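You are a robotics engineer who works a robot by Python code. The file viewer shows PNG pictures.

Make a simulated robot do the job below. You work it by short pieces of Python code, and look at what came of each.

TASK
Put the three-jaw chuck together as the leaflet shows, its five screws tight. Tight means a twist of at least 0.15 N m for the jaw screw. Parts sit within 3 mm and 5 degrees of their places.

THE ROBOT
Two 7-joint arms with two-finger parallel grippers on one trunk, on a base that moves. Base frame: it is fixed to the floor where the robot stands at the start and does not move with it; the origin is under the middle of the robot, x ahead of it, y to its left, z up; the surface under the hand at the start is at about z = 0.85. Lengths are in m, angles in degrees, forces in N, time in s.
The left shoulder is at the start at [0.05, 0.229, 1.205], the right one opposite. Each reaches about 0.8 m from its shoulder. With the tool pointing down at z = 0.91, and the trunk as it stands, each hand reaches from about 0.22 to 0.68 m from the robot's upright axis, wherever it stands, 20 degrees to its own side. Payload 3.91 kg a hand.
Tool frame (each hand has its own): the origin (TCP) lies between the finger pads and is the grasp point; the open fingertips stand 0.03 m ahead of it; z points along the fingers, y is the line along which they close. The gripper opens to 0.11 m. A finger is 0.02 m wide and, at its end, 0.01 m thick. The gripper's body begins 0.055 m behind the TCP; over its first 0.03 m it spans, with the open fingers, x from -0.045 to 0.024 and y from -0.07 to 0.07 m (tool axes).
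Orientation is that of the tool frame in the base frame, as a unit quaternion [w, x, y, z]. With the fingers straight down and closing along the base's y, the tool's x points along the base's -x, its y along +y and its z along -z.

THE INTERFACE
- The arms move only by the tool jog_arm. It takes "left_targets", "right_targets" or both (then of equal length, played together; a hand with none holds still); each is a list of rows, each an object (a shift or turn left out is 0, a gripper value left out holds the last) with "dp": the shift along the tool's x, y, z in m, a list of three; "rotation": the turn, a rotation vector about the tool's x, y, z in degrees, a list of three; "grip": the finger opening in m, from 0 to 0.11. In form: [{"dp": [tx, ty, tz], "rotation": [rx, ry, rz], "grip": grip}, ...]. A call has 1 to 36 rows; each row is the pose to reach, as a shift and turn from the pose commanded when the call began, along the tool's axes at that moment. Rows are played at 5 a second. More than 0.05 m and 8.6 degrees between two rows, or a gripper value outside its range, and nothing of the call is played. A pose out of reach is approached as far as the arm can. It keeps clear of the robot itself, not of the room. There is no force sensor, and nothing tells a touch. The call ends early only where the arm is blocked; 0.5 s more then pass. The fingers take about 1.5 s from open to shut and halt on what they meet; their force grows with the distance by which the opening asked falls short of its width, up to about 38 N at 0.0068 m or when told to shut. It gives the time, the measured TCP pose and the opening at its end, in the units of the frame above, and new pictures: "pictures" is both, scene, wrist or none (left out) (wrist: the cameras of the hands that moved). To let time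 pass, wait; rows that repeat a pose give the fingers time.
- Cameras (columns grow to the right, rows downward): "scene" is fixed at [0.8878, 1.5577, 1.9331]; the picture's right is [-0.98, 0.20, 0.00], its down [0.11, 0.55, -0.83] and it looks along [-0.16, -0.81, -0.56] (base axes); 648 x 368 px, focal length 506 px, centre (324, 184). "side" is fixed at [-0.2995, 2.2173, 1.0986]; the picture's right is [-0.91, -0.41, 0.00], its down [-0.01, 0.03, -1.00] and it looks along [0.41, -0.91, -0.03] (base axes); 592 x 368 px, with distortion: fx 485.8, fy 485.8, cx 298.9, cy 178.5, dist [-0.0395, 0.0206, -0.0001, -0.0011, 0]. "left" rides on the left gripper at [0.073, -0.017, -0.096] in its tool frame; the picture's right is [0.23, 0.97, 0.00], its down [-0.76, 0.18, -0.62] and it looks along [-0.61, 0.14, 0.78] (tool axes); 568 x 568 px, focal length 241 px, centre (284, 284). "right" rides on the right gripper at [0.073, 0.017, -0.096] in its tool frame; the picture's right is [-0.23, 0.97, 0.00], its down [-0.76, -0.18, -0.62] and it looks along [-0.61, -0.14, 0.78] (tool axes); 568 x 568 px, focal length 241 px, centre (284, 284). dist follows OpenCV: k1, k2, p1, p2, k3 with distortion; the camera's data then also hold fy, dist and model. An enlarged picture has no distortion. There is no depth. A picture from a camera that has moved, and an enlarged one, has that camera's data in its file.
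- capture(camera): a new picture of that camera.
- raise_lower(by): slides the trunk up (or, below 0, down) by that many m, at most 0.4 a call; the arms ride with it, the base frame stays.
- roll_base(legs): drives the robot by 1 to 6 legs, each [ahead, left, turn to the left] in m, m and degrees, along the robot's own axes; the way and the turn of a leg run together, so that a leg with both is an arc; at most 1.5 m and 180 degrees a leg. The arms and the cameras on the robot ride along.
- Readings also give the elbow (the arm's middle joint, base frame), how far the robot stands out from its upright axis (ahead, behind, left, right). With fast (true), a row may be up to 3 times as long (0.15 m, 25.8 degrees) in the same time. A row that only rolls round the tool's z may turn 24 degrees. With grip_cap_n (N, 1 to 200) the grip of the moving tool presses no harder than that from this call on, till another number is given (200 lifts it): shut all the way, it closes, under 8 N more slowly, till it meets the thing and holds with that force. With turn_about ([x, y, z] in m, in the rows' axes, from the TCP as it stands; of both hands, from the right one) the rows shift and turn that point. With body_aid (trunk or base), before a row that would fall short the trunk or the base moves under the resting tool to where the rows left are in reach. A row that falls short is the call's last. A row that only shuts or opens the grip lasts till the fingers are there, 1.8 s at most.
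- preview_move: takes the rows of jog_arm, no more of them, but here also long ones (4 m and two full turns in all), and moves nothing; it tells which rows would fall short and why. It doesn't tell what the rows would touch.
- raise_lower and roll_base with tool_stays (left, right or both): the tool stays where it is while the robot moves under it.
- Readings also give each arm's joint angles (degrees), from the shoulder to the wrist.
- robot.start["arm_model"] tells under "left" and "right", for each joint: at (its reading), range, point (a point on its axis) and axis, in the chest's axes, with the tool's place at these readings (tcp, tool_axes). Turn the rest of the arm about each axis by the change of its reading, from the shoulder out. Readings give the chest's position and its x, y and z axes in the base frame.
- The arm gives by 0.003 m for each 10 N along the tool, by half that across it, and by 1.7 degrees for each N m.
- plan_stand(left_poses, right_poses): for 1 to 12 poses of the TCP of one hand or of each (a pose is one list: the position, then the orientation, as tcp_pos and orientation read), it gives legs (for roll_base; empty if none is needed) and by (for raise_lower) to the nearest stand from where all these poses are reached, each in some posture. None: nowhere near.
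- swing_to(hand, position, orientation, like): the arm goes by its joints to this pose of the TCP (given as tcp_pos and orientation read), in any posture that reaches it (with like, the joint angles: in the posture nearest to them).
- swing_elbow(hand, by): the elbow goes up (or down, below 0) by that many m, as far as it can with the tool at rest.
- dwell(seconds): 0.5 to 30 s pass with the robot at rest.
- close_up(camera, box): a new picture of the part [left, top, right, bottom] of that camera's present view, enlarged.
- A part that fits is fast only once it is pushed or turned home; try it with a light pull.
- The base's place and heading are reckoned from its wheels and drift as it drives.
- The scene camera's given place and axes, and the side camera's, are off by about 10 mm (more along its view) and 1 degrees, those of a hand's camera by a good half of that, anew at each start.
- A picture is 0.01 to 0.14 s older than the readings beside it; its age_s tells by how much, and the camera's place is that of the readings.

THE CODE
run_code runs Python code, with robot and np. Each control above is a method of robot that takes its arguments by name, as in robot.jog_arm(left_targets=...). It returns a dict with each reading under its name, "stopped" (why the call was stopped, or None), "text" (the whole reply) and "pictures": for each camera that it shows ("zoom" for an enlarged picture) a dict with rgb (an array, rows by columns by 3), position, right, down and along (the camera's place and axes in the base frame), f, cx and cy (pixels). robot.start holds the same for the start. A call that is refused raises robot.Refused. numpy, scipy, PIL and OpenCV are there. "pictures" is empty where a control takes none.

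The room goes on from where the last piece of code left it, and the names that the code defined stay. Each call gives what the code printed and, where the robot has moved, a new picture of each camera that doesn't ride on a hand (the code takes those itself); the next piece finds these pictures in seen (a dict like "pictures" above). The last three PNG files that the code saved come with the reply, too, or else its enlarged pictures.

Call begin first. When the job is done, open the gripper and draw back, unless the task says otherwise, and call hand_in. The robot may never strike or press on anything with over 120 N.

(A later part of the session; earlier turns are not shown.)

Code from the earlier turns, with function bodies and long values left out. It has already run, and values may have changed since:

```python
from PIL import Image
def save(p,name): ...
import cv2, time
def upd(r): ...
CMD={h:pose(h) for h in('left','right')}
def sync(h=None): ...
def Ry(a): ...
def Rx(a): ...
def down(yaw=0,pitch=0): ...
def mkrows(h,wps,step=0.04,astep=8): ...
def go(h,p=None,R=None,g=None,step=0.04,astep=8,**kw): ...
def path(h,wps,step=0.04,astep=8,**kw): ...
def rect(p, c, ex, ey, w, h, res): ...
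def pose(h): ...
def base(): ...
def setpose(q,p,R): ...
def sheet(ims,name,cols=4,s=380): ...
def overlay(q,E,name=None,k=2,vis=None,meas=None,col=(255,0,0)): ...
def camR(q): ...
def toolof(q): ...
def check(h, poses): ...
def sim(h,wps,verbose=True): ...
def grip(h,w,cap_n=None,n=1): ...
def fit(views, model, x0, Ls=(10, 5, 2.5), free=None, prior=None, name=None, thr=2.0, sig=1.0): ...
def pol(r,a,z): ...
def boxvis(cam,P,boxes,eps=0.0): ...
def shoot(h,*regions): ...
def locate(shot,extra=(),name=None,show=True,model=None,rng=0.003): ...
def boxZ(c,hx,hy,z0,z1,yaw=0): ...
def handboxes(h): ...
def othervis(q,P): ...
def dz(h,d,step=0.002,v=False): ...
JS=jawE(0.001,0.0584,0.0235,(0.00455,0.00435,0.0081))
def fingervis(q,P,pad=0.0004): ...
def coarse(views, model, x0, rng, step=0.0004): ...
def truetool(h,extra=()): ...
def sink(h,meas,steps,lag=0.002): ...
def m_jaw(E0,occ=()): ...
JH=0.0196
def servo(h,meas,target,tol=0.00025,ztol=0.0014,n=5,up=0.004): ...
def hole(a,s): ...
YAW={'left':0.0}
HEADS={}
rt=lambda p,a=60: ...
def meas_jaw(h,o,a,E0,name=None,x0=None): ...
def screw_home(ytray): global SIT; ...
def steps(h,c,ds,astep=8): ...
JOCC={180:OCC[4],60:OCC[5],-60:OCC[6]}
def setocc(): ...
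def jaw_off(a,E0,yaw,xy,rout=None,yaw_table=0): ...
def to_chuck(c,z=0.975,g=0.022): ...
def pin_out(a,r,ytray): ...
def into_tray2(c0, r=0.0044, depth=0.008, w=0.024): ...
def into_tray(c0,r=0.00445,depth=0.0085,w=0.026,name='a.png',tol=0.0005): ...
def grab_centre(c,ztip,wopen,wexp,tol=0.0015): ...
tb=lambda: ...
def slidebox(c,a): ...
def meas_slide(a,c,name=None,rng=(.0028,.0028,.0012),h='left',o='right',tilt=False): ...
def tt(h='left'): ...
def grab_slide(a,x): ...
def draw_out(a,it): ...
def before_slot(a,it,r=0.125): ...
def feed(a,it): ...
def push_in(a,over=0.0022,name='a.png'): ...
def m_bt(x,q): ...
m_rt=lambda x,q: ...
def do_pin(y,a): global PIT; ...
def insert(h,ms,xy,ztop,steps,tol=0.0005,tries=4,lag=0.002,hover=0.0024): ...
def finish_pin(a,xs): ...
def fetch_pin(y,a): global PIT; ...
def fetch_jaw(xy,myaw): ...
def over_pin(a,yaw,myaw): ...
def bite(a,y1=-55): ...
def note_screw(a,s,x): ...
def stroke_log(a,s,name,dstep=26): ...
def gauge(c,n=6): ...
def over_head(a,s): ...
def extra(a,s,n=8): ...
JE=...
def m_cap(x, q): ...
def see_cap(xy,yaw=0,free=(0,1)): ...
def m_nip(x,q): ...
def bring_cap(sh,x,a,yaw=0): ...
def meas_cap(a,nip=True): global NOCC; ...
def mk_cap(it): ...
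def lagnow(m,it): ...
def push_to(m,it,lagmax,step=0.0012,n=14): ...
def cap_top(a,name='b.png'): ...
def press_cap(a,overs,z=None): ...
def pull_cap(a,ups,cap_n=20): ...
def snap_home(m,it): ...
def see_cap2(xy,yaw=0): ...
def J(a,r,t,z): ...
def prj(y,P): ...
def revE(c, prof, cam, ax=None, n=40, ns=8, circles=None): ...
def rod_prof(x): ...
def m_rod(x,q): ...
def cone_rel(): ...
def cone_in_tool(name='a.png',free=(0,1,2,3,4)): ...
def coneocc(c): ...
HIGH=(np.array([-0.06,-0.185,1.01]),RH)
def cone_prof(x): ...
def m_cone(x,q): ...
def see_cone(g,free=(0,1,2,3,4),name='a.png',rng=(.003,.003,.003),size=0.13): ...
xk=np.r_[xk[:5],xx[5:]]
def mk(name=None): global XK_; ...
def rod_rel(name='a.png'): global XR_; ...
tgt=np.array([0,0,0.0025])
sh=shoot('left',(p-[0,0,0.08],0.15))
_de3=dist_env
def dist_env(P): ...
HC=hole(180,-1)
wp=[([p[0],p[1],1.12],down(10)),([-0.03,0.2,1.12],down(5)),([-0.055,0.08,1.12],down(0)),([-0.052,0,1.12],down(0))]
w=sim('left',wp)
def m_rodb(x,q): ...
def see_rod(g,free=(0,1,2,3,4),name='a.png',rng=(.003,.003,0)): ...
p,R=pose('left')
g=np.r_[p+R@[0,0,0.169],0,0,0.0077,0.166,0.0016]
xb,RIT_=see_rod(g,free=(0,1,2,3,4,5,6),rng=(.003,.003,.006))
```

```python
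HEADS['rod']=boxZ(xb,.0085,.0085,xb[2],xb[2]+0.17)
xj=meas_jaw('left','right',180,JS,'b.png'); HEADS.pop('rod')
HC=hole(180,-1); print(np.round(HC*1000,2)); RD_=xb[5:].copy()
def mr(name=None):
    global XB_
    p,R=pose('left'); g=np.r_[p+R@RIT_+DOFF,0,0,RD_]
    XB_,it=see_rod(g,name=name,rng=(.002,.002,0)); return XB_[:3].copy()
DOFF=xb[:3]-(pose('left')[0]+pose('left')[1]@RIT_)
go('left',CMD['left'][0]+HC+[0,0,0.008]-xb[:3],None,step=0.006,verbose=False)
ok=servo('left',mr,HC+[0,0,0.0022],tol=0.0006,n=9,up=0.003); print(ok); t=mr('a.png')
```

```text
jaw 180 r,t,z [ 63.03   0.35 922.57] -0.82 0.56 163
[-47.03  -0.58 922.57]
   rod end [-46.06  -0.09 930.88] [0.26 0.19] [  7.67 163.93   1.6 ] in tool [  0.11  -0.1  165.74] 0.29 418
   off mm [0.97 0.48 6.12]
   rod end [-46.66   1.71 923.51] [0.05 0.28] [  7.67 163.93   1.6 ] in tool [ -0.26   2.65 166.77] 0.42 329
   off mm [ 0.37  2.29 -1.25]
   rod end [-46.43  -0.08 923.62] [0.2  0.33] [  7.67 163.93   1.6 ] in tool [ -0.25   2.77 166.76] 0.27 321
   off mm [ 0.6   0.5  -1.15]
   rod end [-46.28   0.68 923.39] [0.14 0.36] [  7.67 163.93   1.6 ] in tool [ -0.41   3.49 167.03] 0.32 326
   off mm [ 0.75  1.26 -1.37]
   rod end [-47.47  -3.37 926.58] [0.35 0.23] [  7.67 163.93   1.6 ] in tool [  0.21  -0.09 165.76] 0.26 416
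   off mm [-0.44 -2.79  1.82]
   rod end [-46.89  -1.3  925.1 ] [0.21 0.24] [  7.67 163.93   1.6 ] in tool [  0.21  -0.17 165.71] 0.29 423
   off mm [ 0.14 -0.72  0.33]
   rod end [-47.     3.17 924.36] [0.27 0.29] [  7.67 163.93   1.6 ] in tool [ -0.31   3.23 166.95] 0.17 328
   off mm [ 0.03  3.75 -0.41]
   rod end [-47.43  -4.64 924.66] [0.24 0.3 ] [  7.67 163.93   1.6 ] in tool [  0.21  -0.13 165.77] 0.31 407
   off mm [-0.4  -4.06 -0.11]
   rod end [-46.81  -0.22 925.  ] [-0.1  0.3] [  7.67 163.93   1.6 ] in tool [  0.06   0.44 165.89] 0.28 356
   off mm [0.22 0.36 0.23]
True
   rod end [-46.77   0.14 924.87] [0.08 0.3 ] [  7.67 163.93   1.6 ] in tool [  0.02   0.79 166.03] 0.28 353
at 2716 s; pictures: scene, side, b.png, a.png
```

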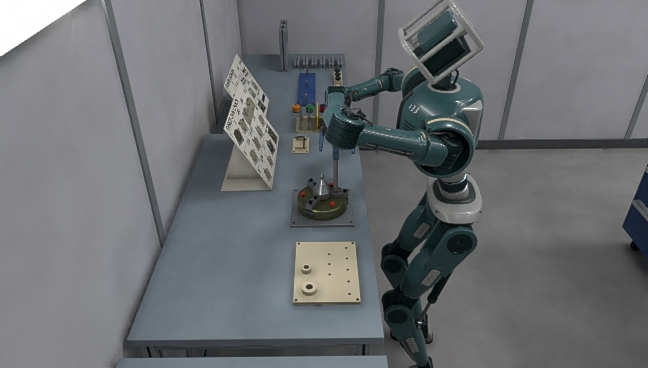

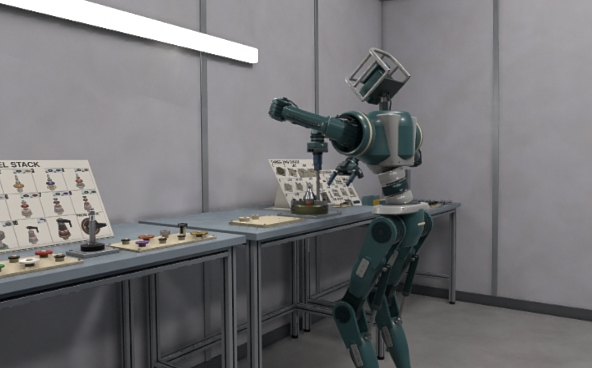

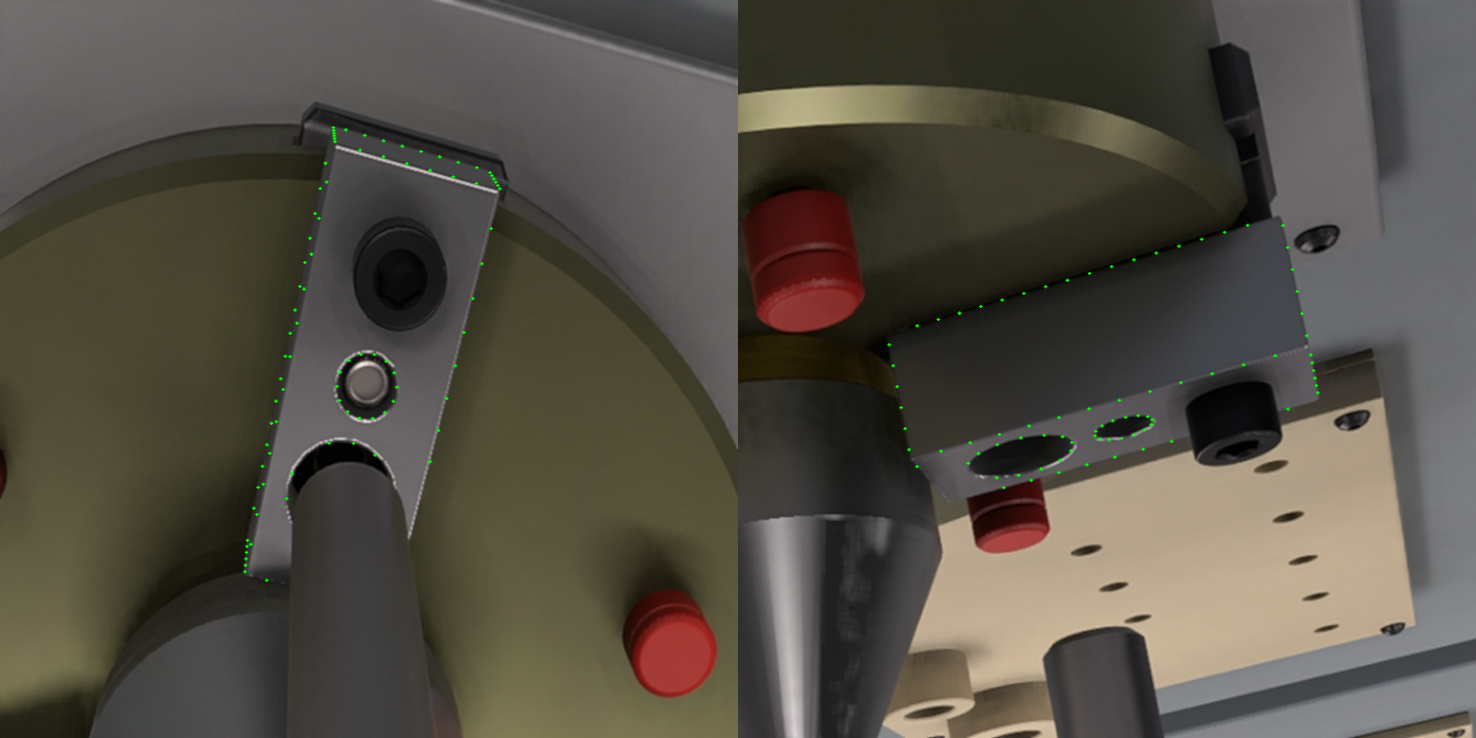

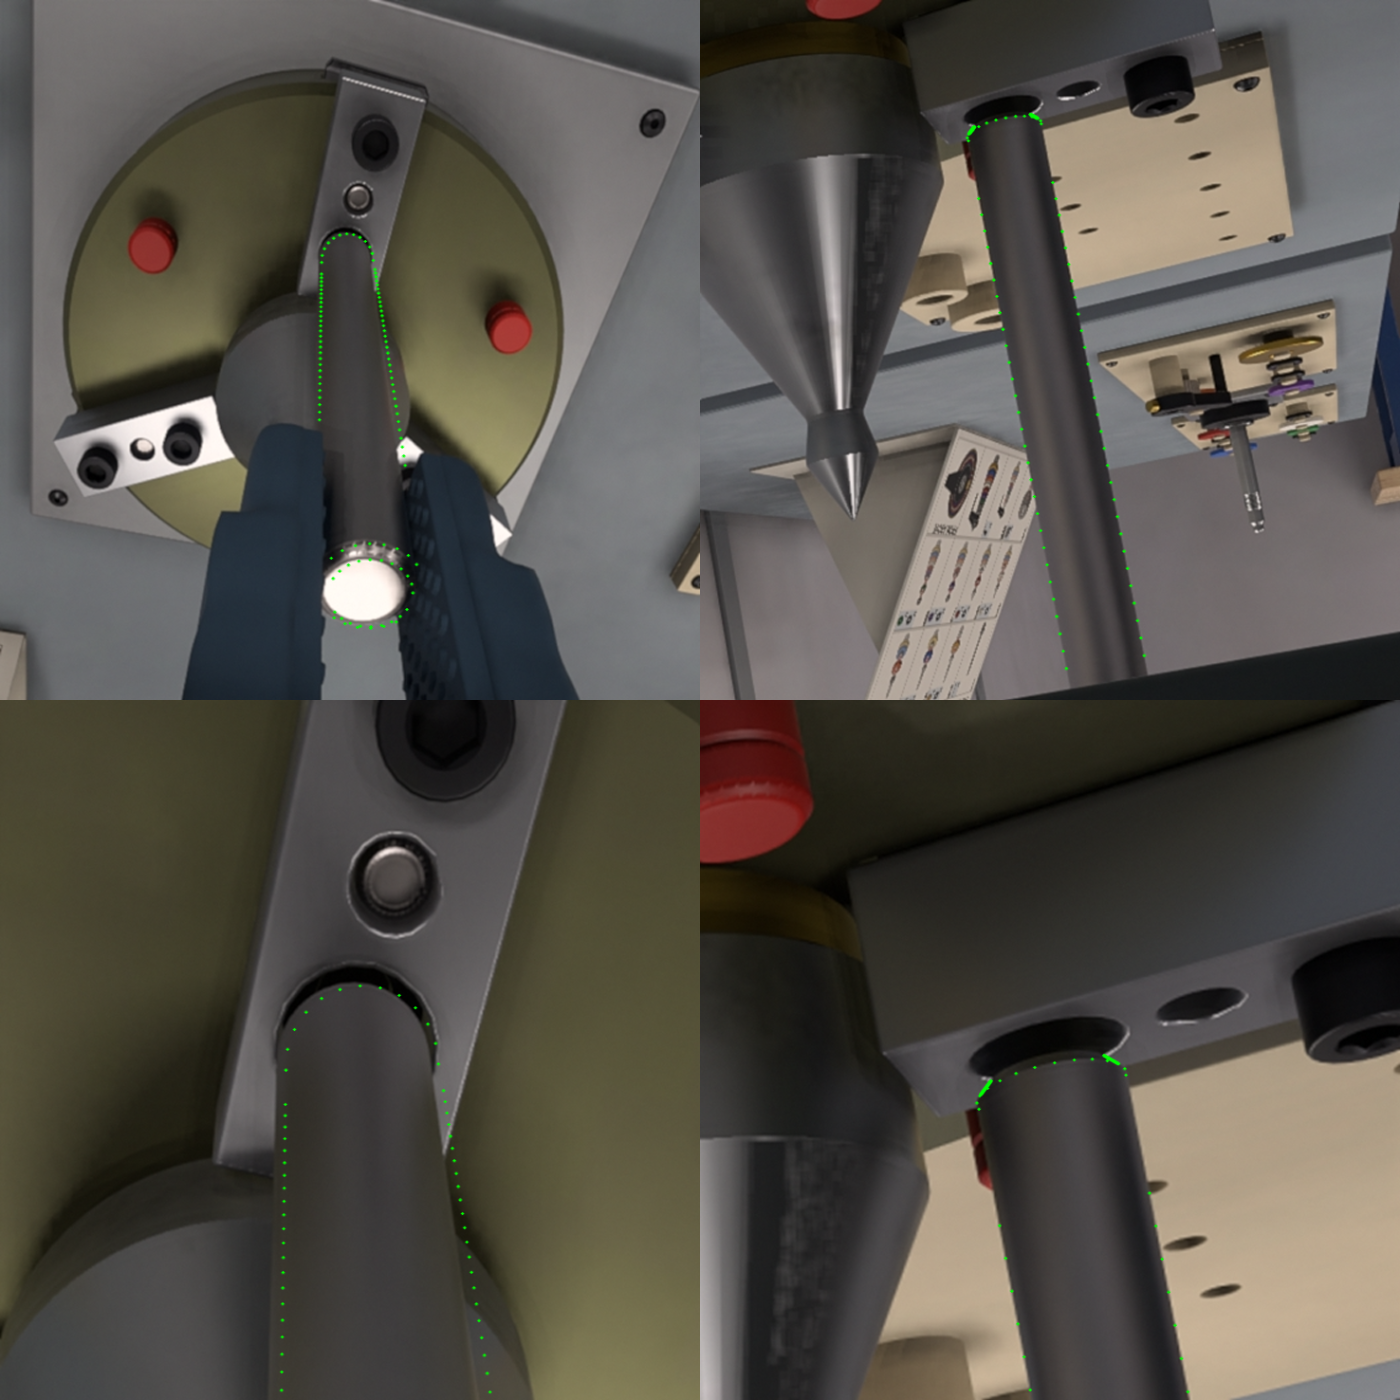

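```python
RIT_=np.array([0.00016,-0.00012,0.16573])
def mr2():
    p=pose('left')[0]; tp,tR=truetool('left',list(HEADS.values())+[boxZ(p,.0095,.0095,p[2]-0.167,p[2])]); return tp+tR@RIT_
print(np.round(mr2()*1000,2))
ok=insert('left',mr2,HC[:2],0.9226,[0.003,0.003,0.004,0.004,0.004],tol=0.0006,hover=0.0022,lag=0.0022); print(ok)
s=shoot('right',(HC,0.07)); s1=shoot('left',(HC,0.07)); sheet([s1[1],s[1]],'a.png',2,700)
```

```text
[-46.91  -0.75 925.22]
   off mm [ 0.12 -0.16  0.43]
   at [-47.67  -0.19 921.78] lag -0.44
   at [-47.09  -0.45 918.79] lag -0.43
   at [-46.92  -0.26 914.95] lag -0.27
   at [-47.56  -0.13 911.22] lag -0.01
   at [-47.29  -0.12 907.46] lag 0.24
True
at 2719 s; pictures: scene, side, a.png
```

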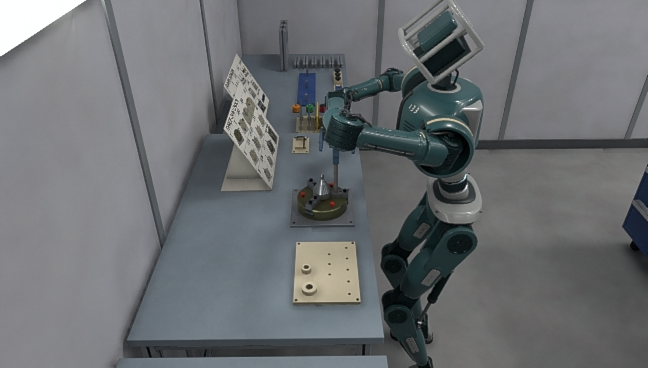

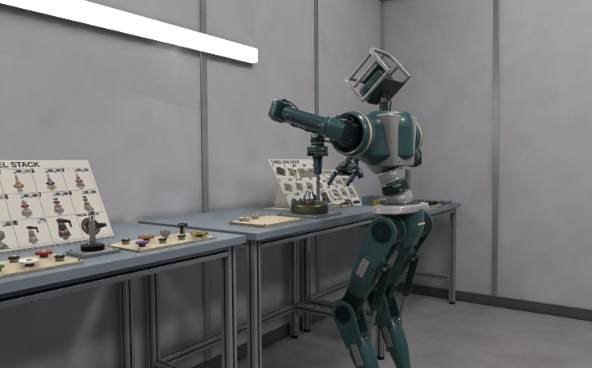

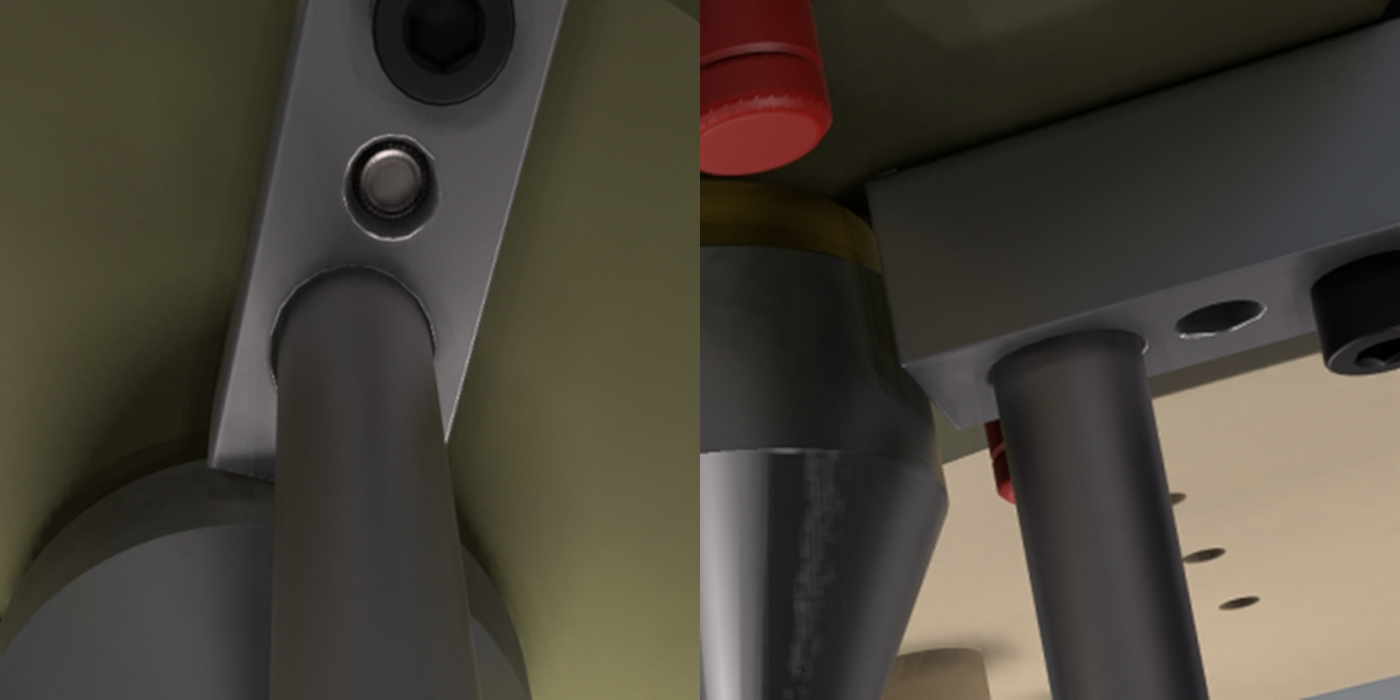

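```python
ok=sink('left',mr2,[0.002,0.002,0.002,0.002,0.0015,0.0015],lag=0.0042); print(ok, np.round((pose('left')[0]-CMD['left'][0])*1000,2))
```

```text
at [-47.16  -0.11 905.69] lag 0.22
   at [-47.2   -0.79 903.83] lag 0.35
   at [-47.06  -0.72 902.72] lag 1.25
   at [-47.05  -0.73 902.72] lag 3.25
   at [-47.05  -0.75 902.66] lag 4.68
False [-0.04 -1.16  3.49]
at 2721 s; pictures: scene, side, 7806_zoom.png, 7809_zoom.png, 7812_zoom.png
```

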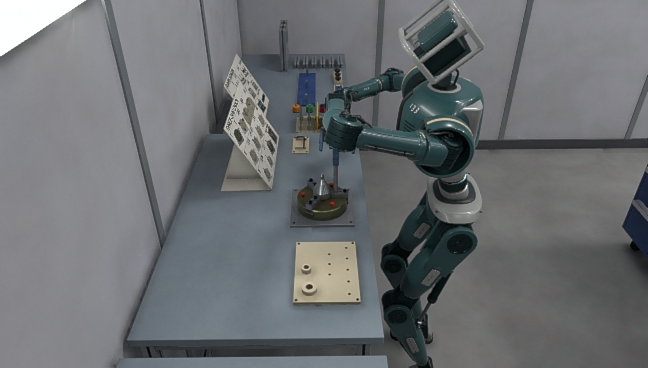

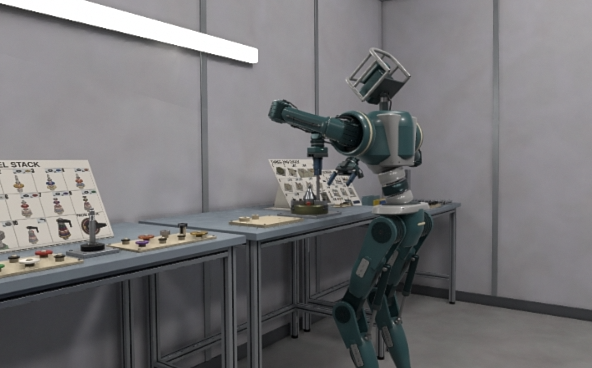

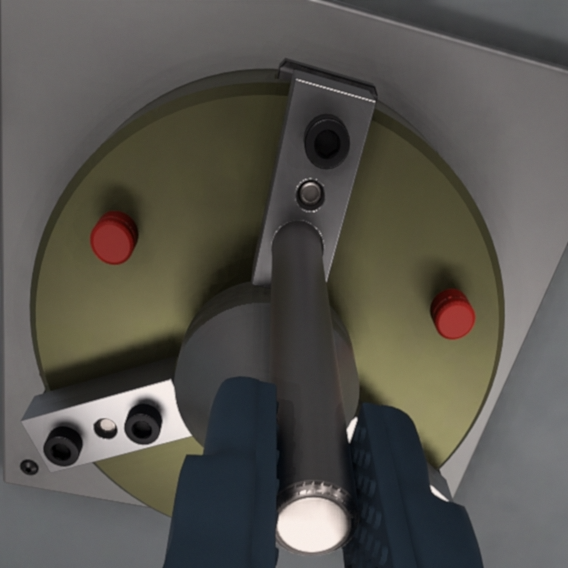

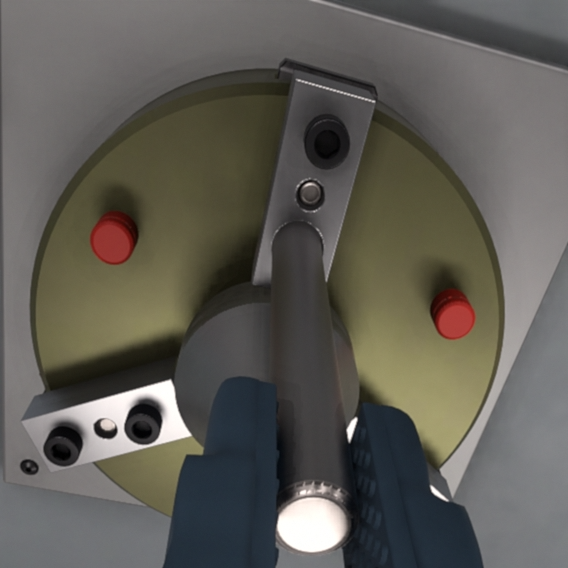

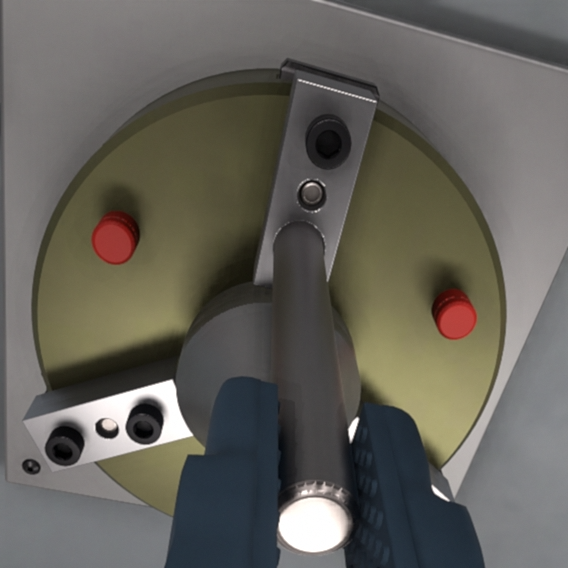

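```python
dz('left',0.0038,0.002); print(np.round(mr2()*1000,2))
for w_ in (0.019,0.026,0.05): grip('left',w_,None,2)
dz('left',0.045,0.006); upd(robot.dwell(seconds=2))
g=np.r_[HC[:2],0.9026,0,0,RD_]
xb2,it=see_rod(g,free=(0,1,3,4,6),name='a.png',rng=(0,0,0))
print('top',np.round((xb2[:3]+Rx(xb2[3])@Ry(xb2[4])@[0,0,xb2[6]])*1000,2))
```

```text
[-47.05  -0.76 902.69]
left grip 0.0186
left grip 0.0257
left grip 0.0498
   rod end [-47.01  -0.83 902.6 ] [-0.06 -0.03] [  7.67 163.33   1.6 ] in tool [  0.13  -0.92 209.82] 0.33 228
top [ -47.09   -0.67 1065.93]
at 2729 s; pictures: scene, side, a.png
```

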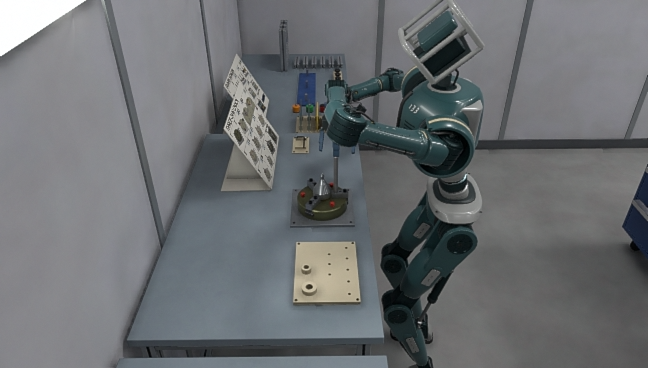

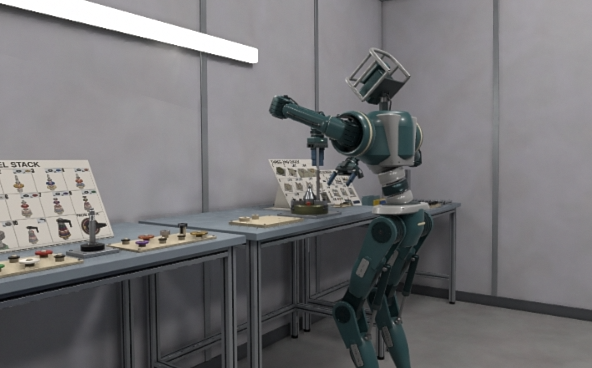

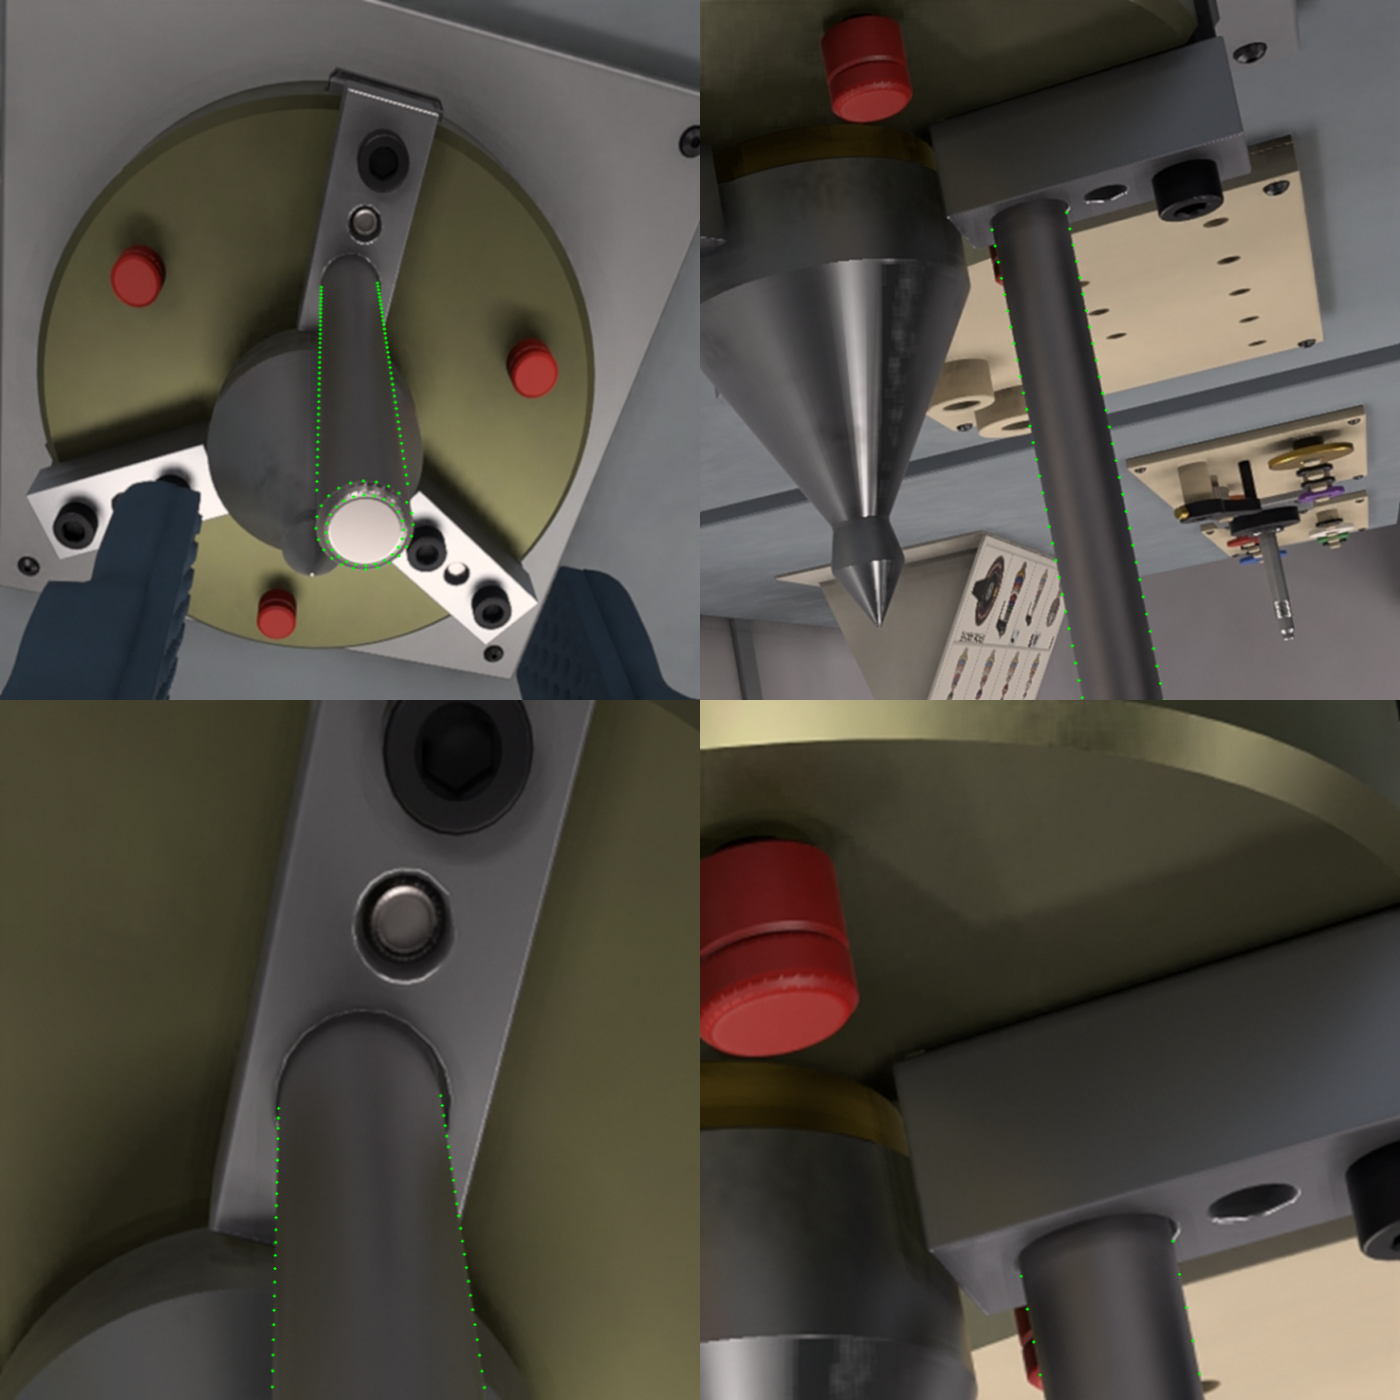

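```python
_de4=dist_env
def dist_env(P):
    D=_de4(P); D['rod']=np.hypot(np.hypot(P[:,0]+0.047,P[:,1]),np.maximum(P[:,2]-1.067,0))-0.008; return D
HEADS['rod']=boxZ([-0.047,-0.0007],.0075,.0075,0.9226,1.067)
wp=[(CMD['left'][0]+[0,0,0.03],down(0),0.11),([0.085,0.015,1.14],down(0))]
w=sim('left',wp); assert w[0]>0.01
path('left',wp,step=0.02,verbose=False)
for a,E0 in((60,JE),(-60,JE),(180,JS)): meas_jaw('left','right',a,E0)
for a in(0,120,240):
    b=HEADS.pop(('cap',a)); cap_top(a,None); HEADS[('cap',a)]=b
CONE,_,_=see_cone(np.r_[0,0,0.9101,0,0,xk[5:]],name=None,rng=(.001,.001,.001))
s1=shoot('left',([0,0,0.92],0.24)); s2=shoot('right',([0,0,0.95],0.26))
top=rect(s1[1],[0,0,0.915],[0,-1,0],[1,0,0],0.24,0.24,0.0003)
sheet([top,np.array(Image.open('p12.png').convert('RGB')),np.rot90(s2[1]['rgb'],2).copy(),np.array(Image.open('p11.png').convert('RGB'))],'a.png',2,720)
```

```text
worst (0.12231803368130928, 'body', 'rod', array([-0.021,  0.003,  1.143])) end j [ 111.   19.  -99.   82.  -70.   91. -114.] elbow [-0.0538  0.2814  1.3164]
   jaw 60 r,t,z [ 62.86  -0.16 920.08] -1.09 0.38 64
   jaw -60 r,t,z [ 62.54  -0.6  922.6 ] -1.17 0.31 118
   jaw 180 r,t,z [ 63.04   0.25 922.49] -0.91 0.53 79
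   cap 0 r,t,z [ 67.55  -0.05 916.25] [-0.4 -0.1] 0.3 143
   cap 120 r,t,z [ 67.58   0.06 917.  ] [-0.1  0. ] 0.31 82
   cap 240 r,t,z [ 67.45  -0.12 917.03] [-0.3  0.2] 0.37 131
   cone [  0.02   1.22 909.84] [ 0.38 -0.02] stub end [  0.03   1.36 887.95] in tool [ 84.58 -12.51 248.95] 0.05 12
at 2731 s; pictures: scene, side, a.png
```

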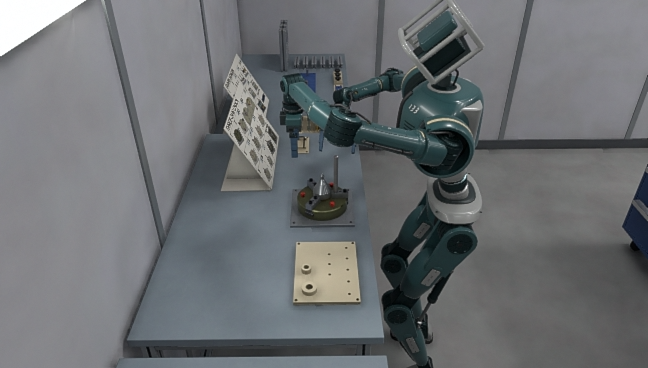

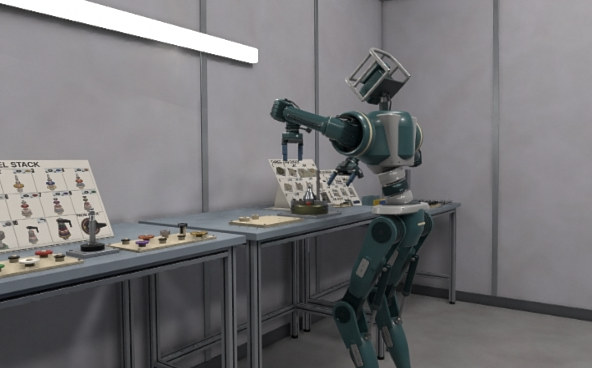

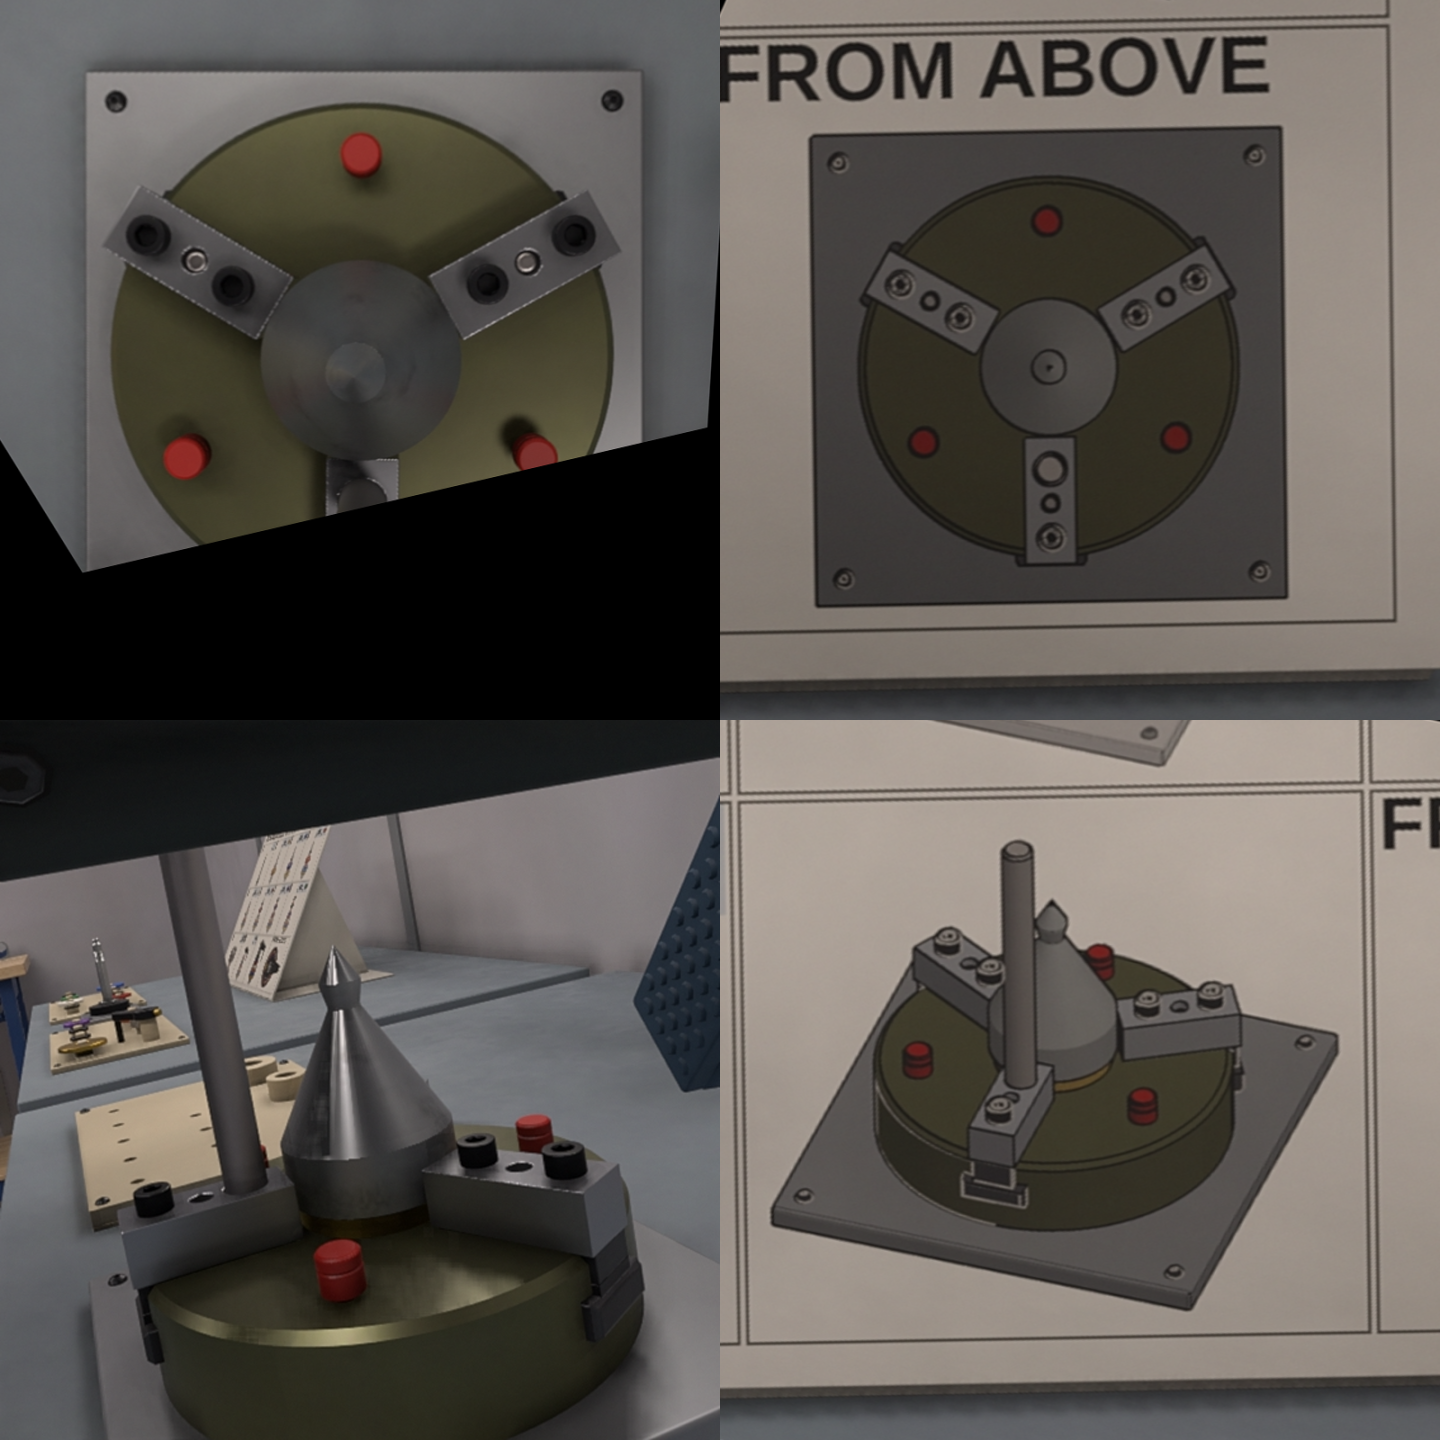

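```python
c60=pol(0.0627,60,0.915); ex=list(HEADS.values())
def lview(*regs):
    s=shoot('left',*regs,([0,0,0.90],0.24)); locate([s[0],s[-1]],extra=ex+handboxes('right'),show=True)
    for q in s[1:-1]: setpose(q,s[0]['position'],camR(s[0]))
    return s
A_=lview((c60,0.1),([0,0,0.94],0.13))
wp=[([0.06,0.15,1.14],down(-10)),([-0.005,0.15,1.06],down(-38,12))]
w=sim('left',wp); assert w[0]>0.03
path('left',wp,step=0.02,verbose=False); YAW['left']=-38
B_=lview((c60,0.1),([0,0,0.94],0.13))
m=m_jaw(JE,ex); x,e,n=fit([A_[1],B_[1]],m,np.r_[pol(0.0625,60,0.9226),239,0,0,JH],Ls=(7,3),free=[0,1,2,3,4,5],prior=np.array([.003,.003,.003,2,2,2,.002]),name='a.png',sig=1.2)
print('jaw 60',rt(x[:3],60),np.round(x[3:6]-[240,0,0],2),e,n)
occ=list(JOCC.values())+[v for k,v in HEADS.items() if not(isinstance(k,tuple) and k[0]=='cone')]
def m(x,q):
    E,V=m_cone(x,q); return E,V&boxvis(q['position'],E[:,:3],occ)&(E[:,2]>0.9105)
x,e,n=fit([A_[2],B_[2]],m,np.r_[0,0,0.9101,0,0,xk[5:]],Ls=(7,3),free=[0,1,2,3,4],prior=np.r_[.003,.003,.003,2,2,np.full(9,.002)],name='b.png',thr=1.5,sig=1.2)
print('cone',np.round(x[:3]*1000,2),np.round(x[3:5],2),e,n)
```

```text
locate: shift [-1.33  0.23 -0.56] [ 0.02 -0.03 -0.07] res 0.11 260 / 291
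worst (0.10328558856391051, 'body', 'rod', array([-0.005,  0.15 ,  1.06 ])) end j [ 107.   57. -102.  127.  -88.   77. -144.] elbow [-0.1426  0.4551  1.2601]
  locate: shift [ 0.32  0.34 -1.11] [-0.01 -0.09  0.02] res 0.14 139 / 155
jaw 60 [ 62.51  -0.44 922.66] [-0.98  0.07  0.56] 0.29362397883015867 128
cone [ -0.43  -0.41 910.62] [-0.13 -0.03] 0.1848744270874422 101
at 2734 s; pictures: scene, side, a.png, b.png
```

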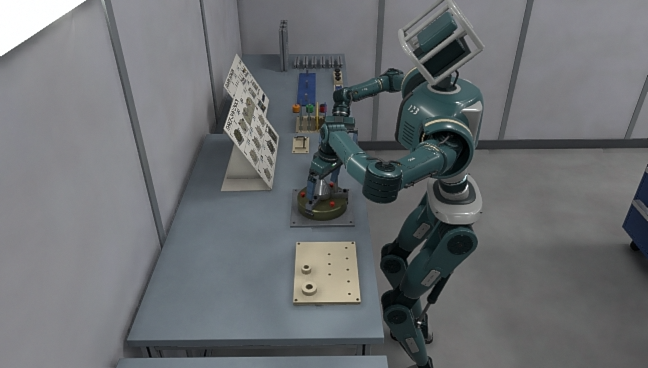

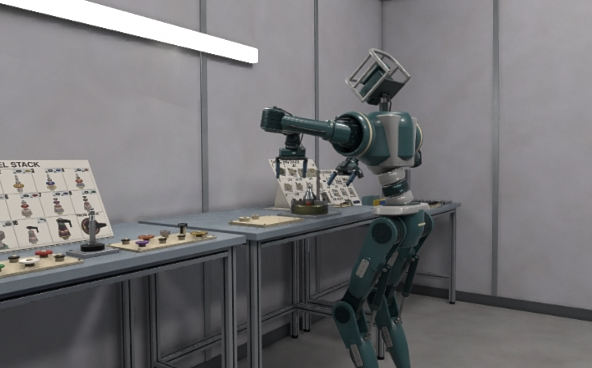

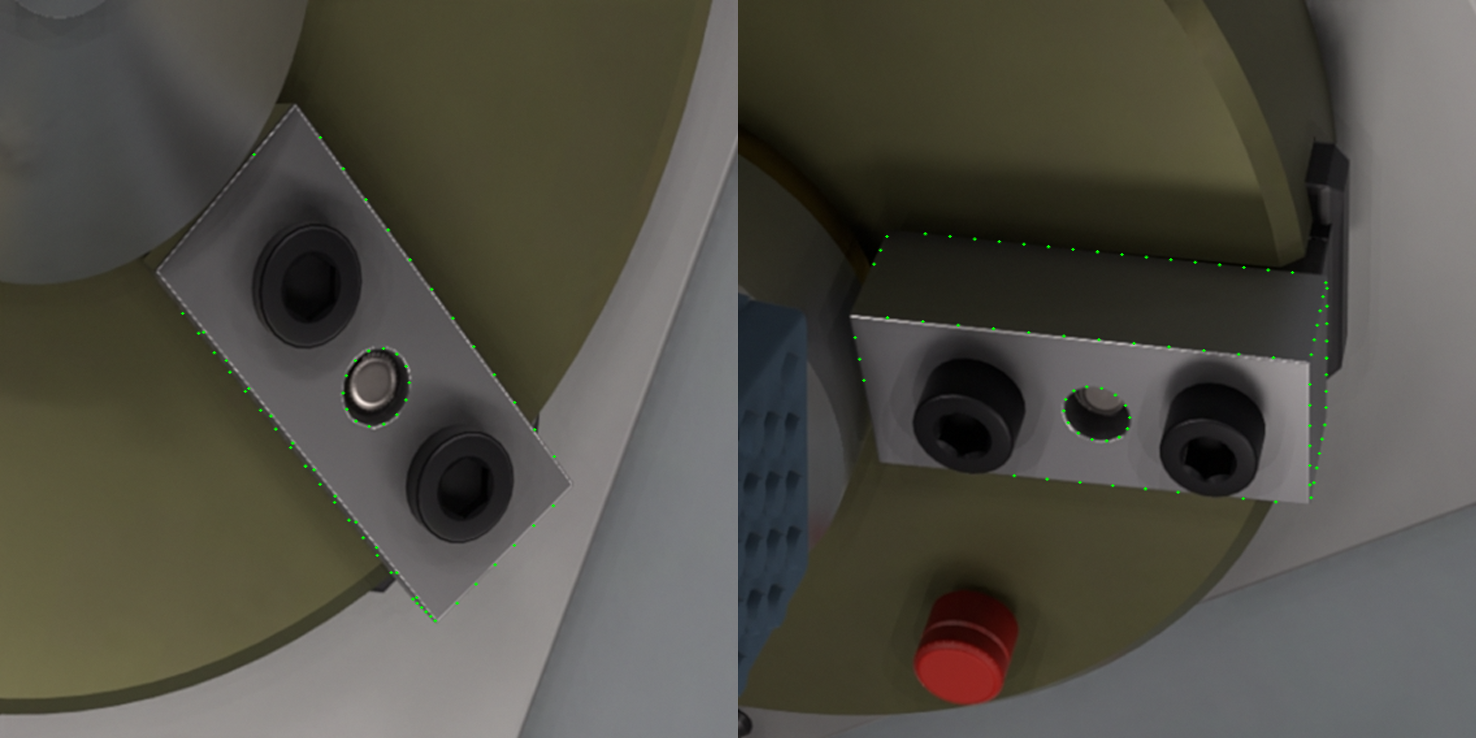

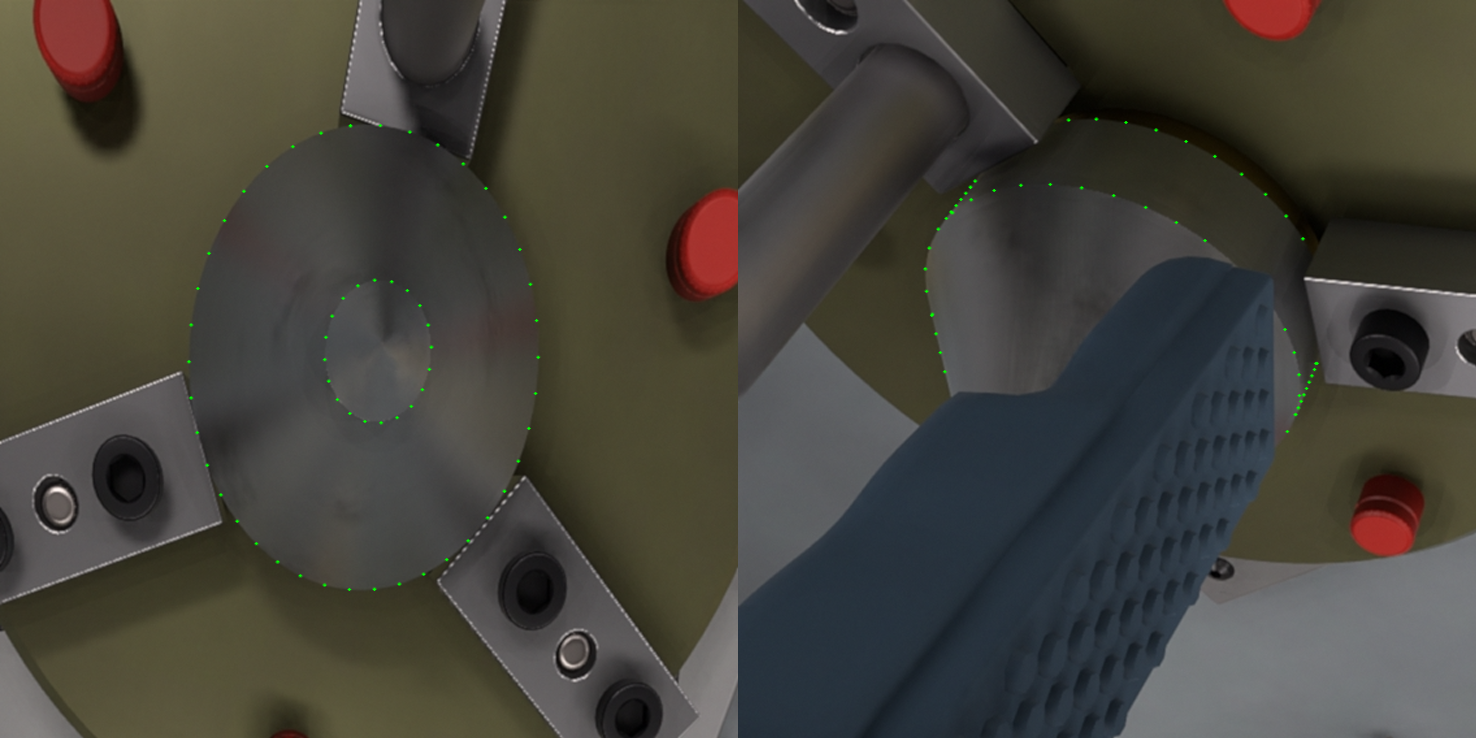

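```python
wp=[([-0.02,0.25,1.11],down(0))]; w=sim('left',wp); assert w[0]>0.03
path('left',wp,step=0.02,verbose=False); YAW['left']=0
RB_=(np.array([-0.06,-0.25,1.06]),HIGH[1]); w=sim('right',[RB_]); assert w[0]>0.03
go('right',*RB_,step=0.02,verbose=False)
r=upd(robot.roll_base(legs=[[-0.2,0.,0.]])); sync(); print(r['stopped'],base(),r['left_grip_width'],r['right_grip_width'])
upd(robot.dwell(seconds=3))
n1=robot.capture(camera='scene')['pictures']['scene']['rgb']; n2=robot.capture(camera='side')['pictures']['side']['rgb']
o1=robot.start['pictures']['scene']['rgb']; o2=robot.start['pictures'].get('side',{}).get('rgb',n2)
up=lambda a,b: cv2.resize(np.asarray(a).astype(np.uint8)[b[1]:b[3],b[0]:b[2]],None,fx=2.6,fy=2.6,interpolation=cv2.INTER_CUBIC)
Image.fromarray(np.hstack([up(o1,(120,0,420,368)),up(n1,(120,0,420,368))])).save('a.png')
z1=robot.close_up(camera='scene',box=[270,140,380,240])['pictures']['zoom']['rgb']; z2=robot.close_up(camera='side',box=[265,155,355,235])['pictures']['zoom']['rgb']
sheet([np.asarray(z1).astype(np.uint8),np.asarray(z2).astype(np.uint8)],'b.png',2,700)
```

```text
worst (0.12260444845803056, 'body', 'rod', array([-0.008,  0.17 ,  1.07 ])) end j [ 116.   68. -101.  121.  -75.   96. -123.] elbow [-0.1967  0.4906  1.2637]
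worst (0.16405668575231971, 'cam', 'table', array([-0.06 , -0.207,  1.027])) end j [ 43.  78. -43. 122. -62.  64. 129.] elbow [-0.3393 -0.5407  1.166 ]
None [-0.6031  0.007  -4.7637] 0.1101 0.1101
at 2742 s; pictures: scene, side, a.png, b.png
```

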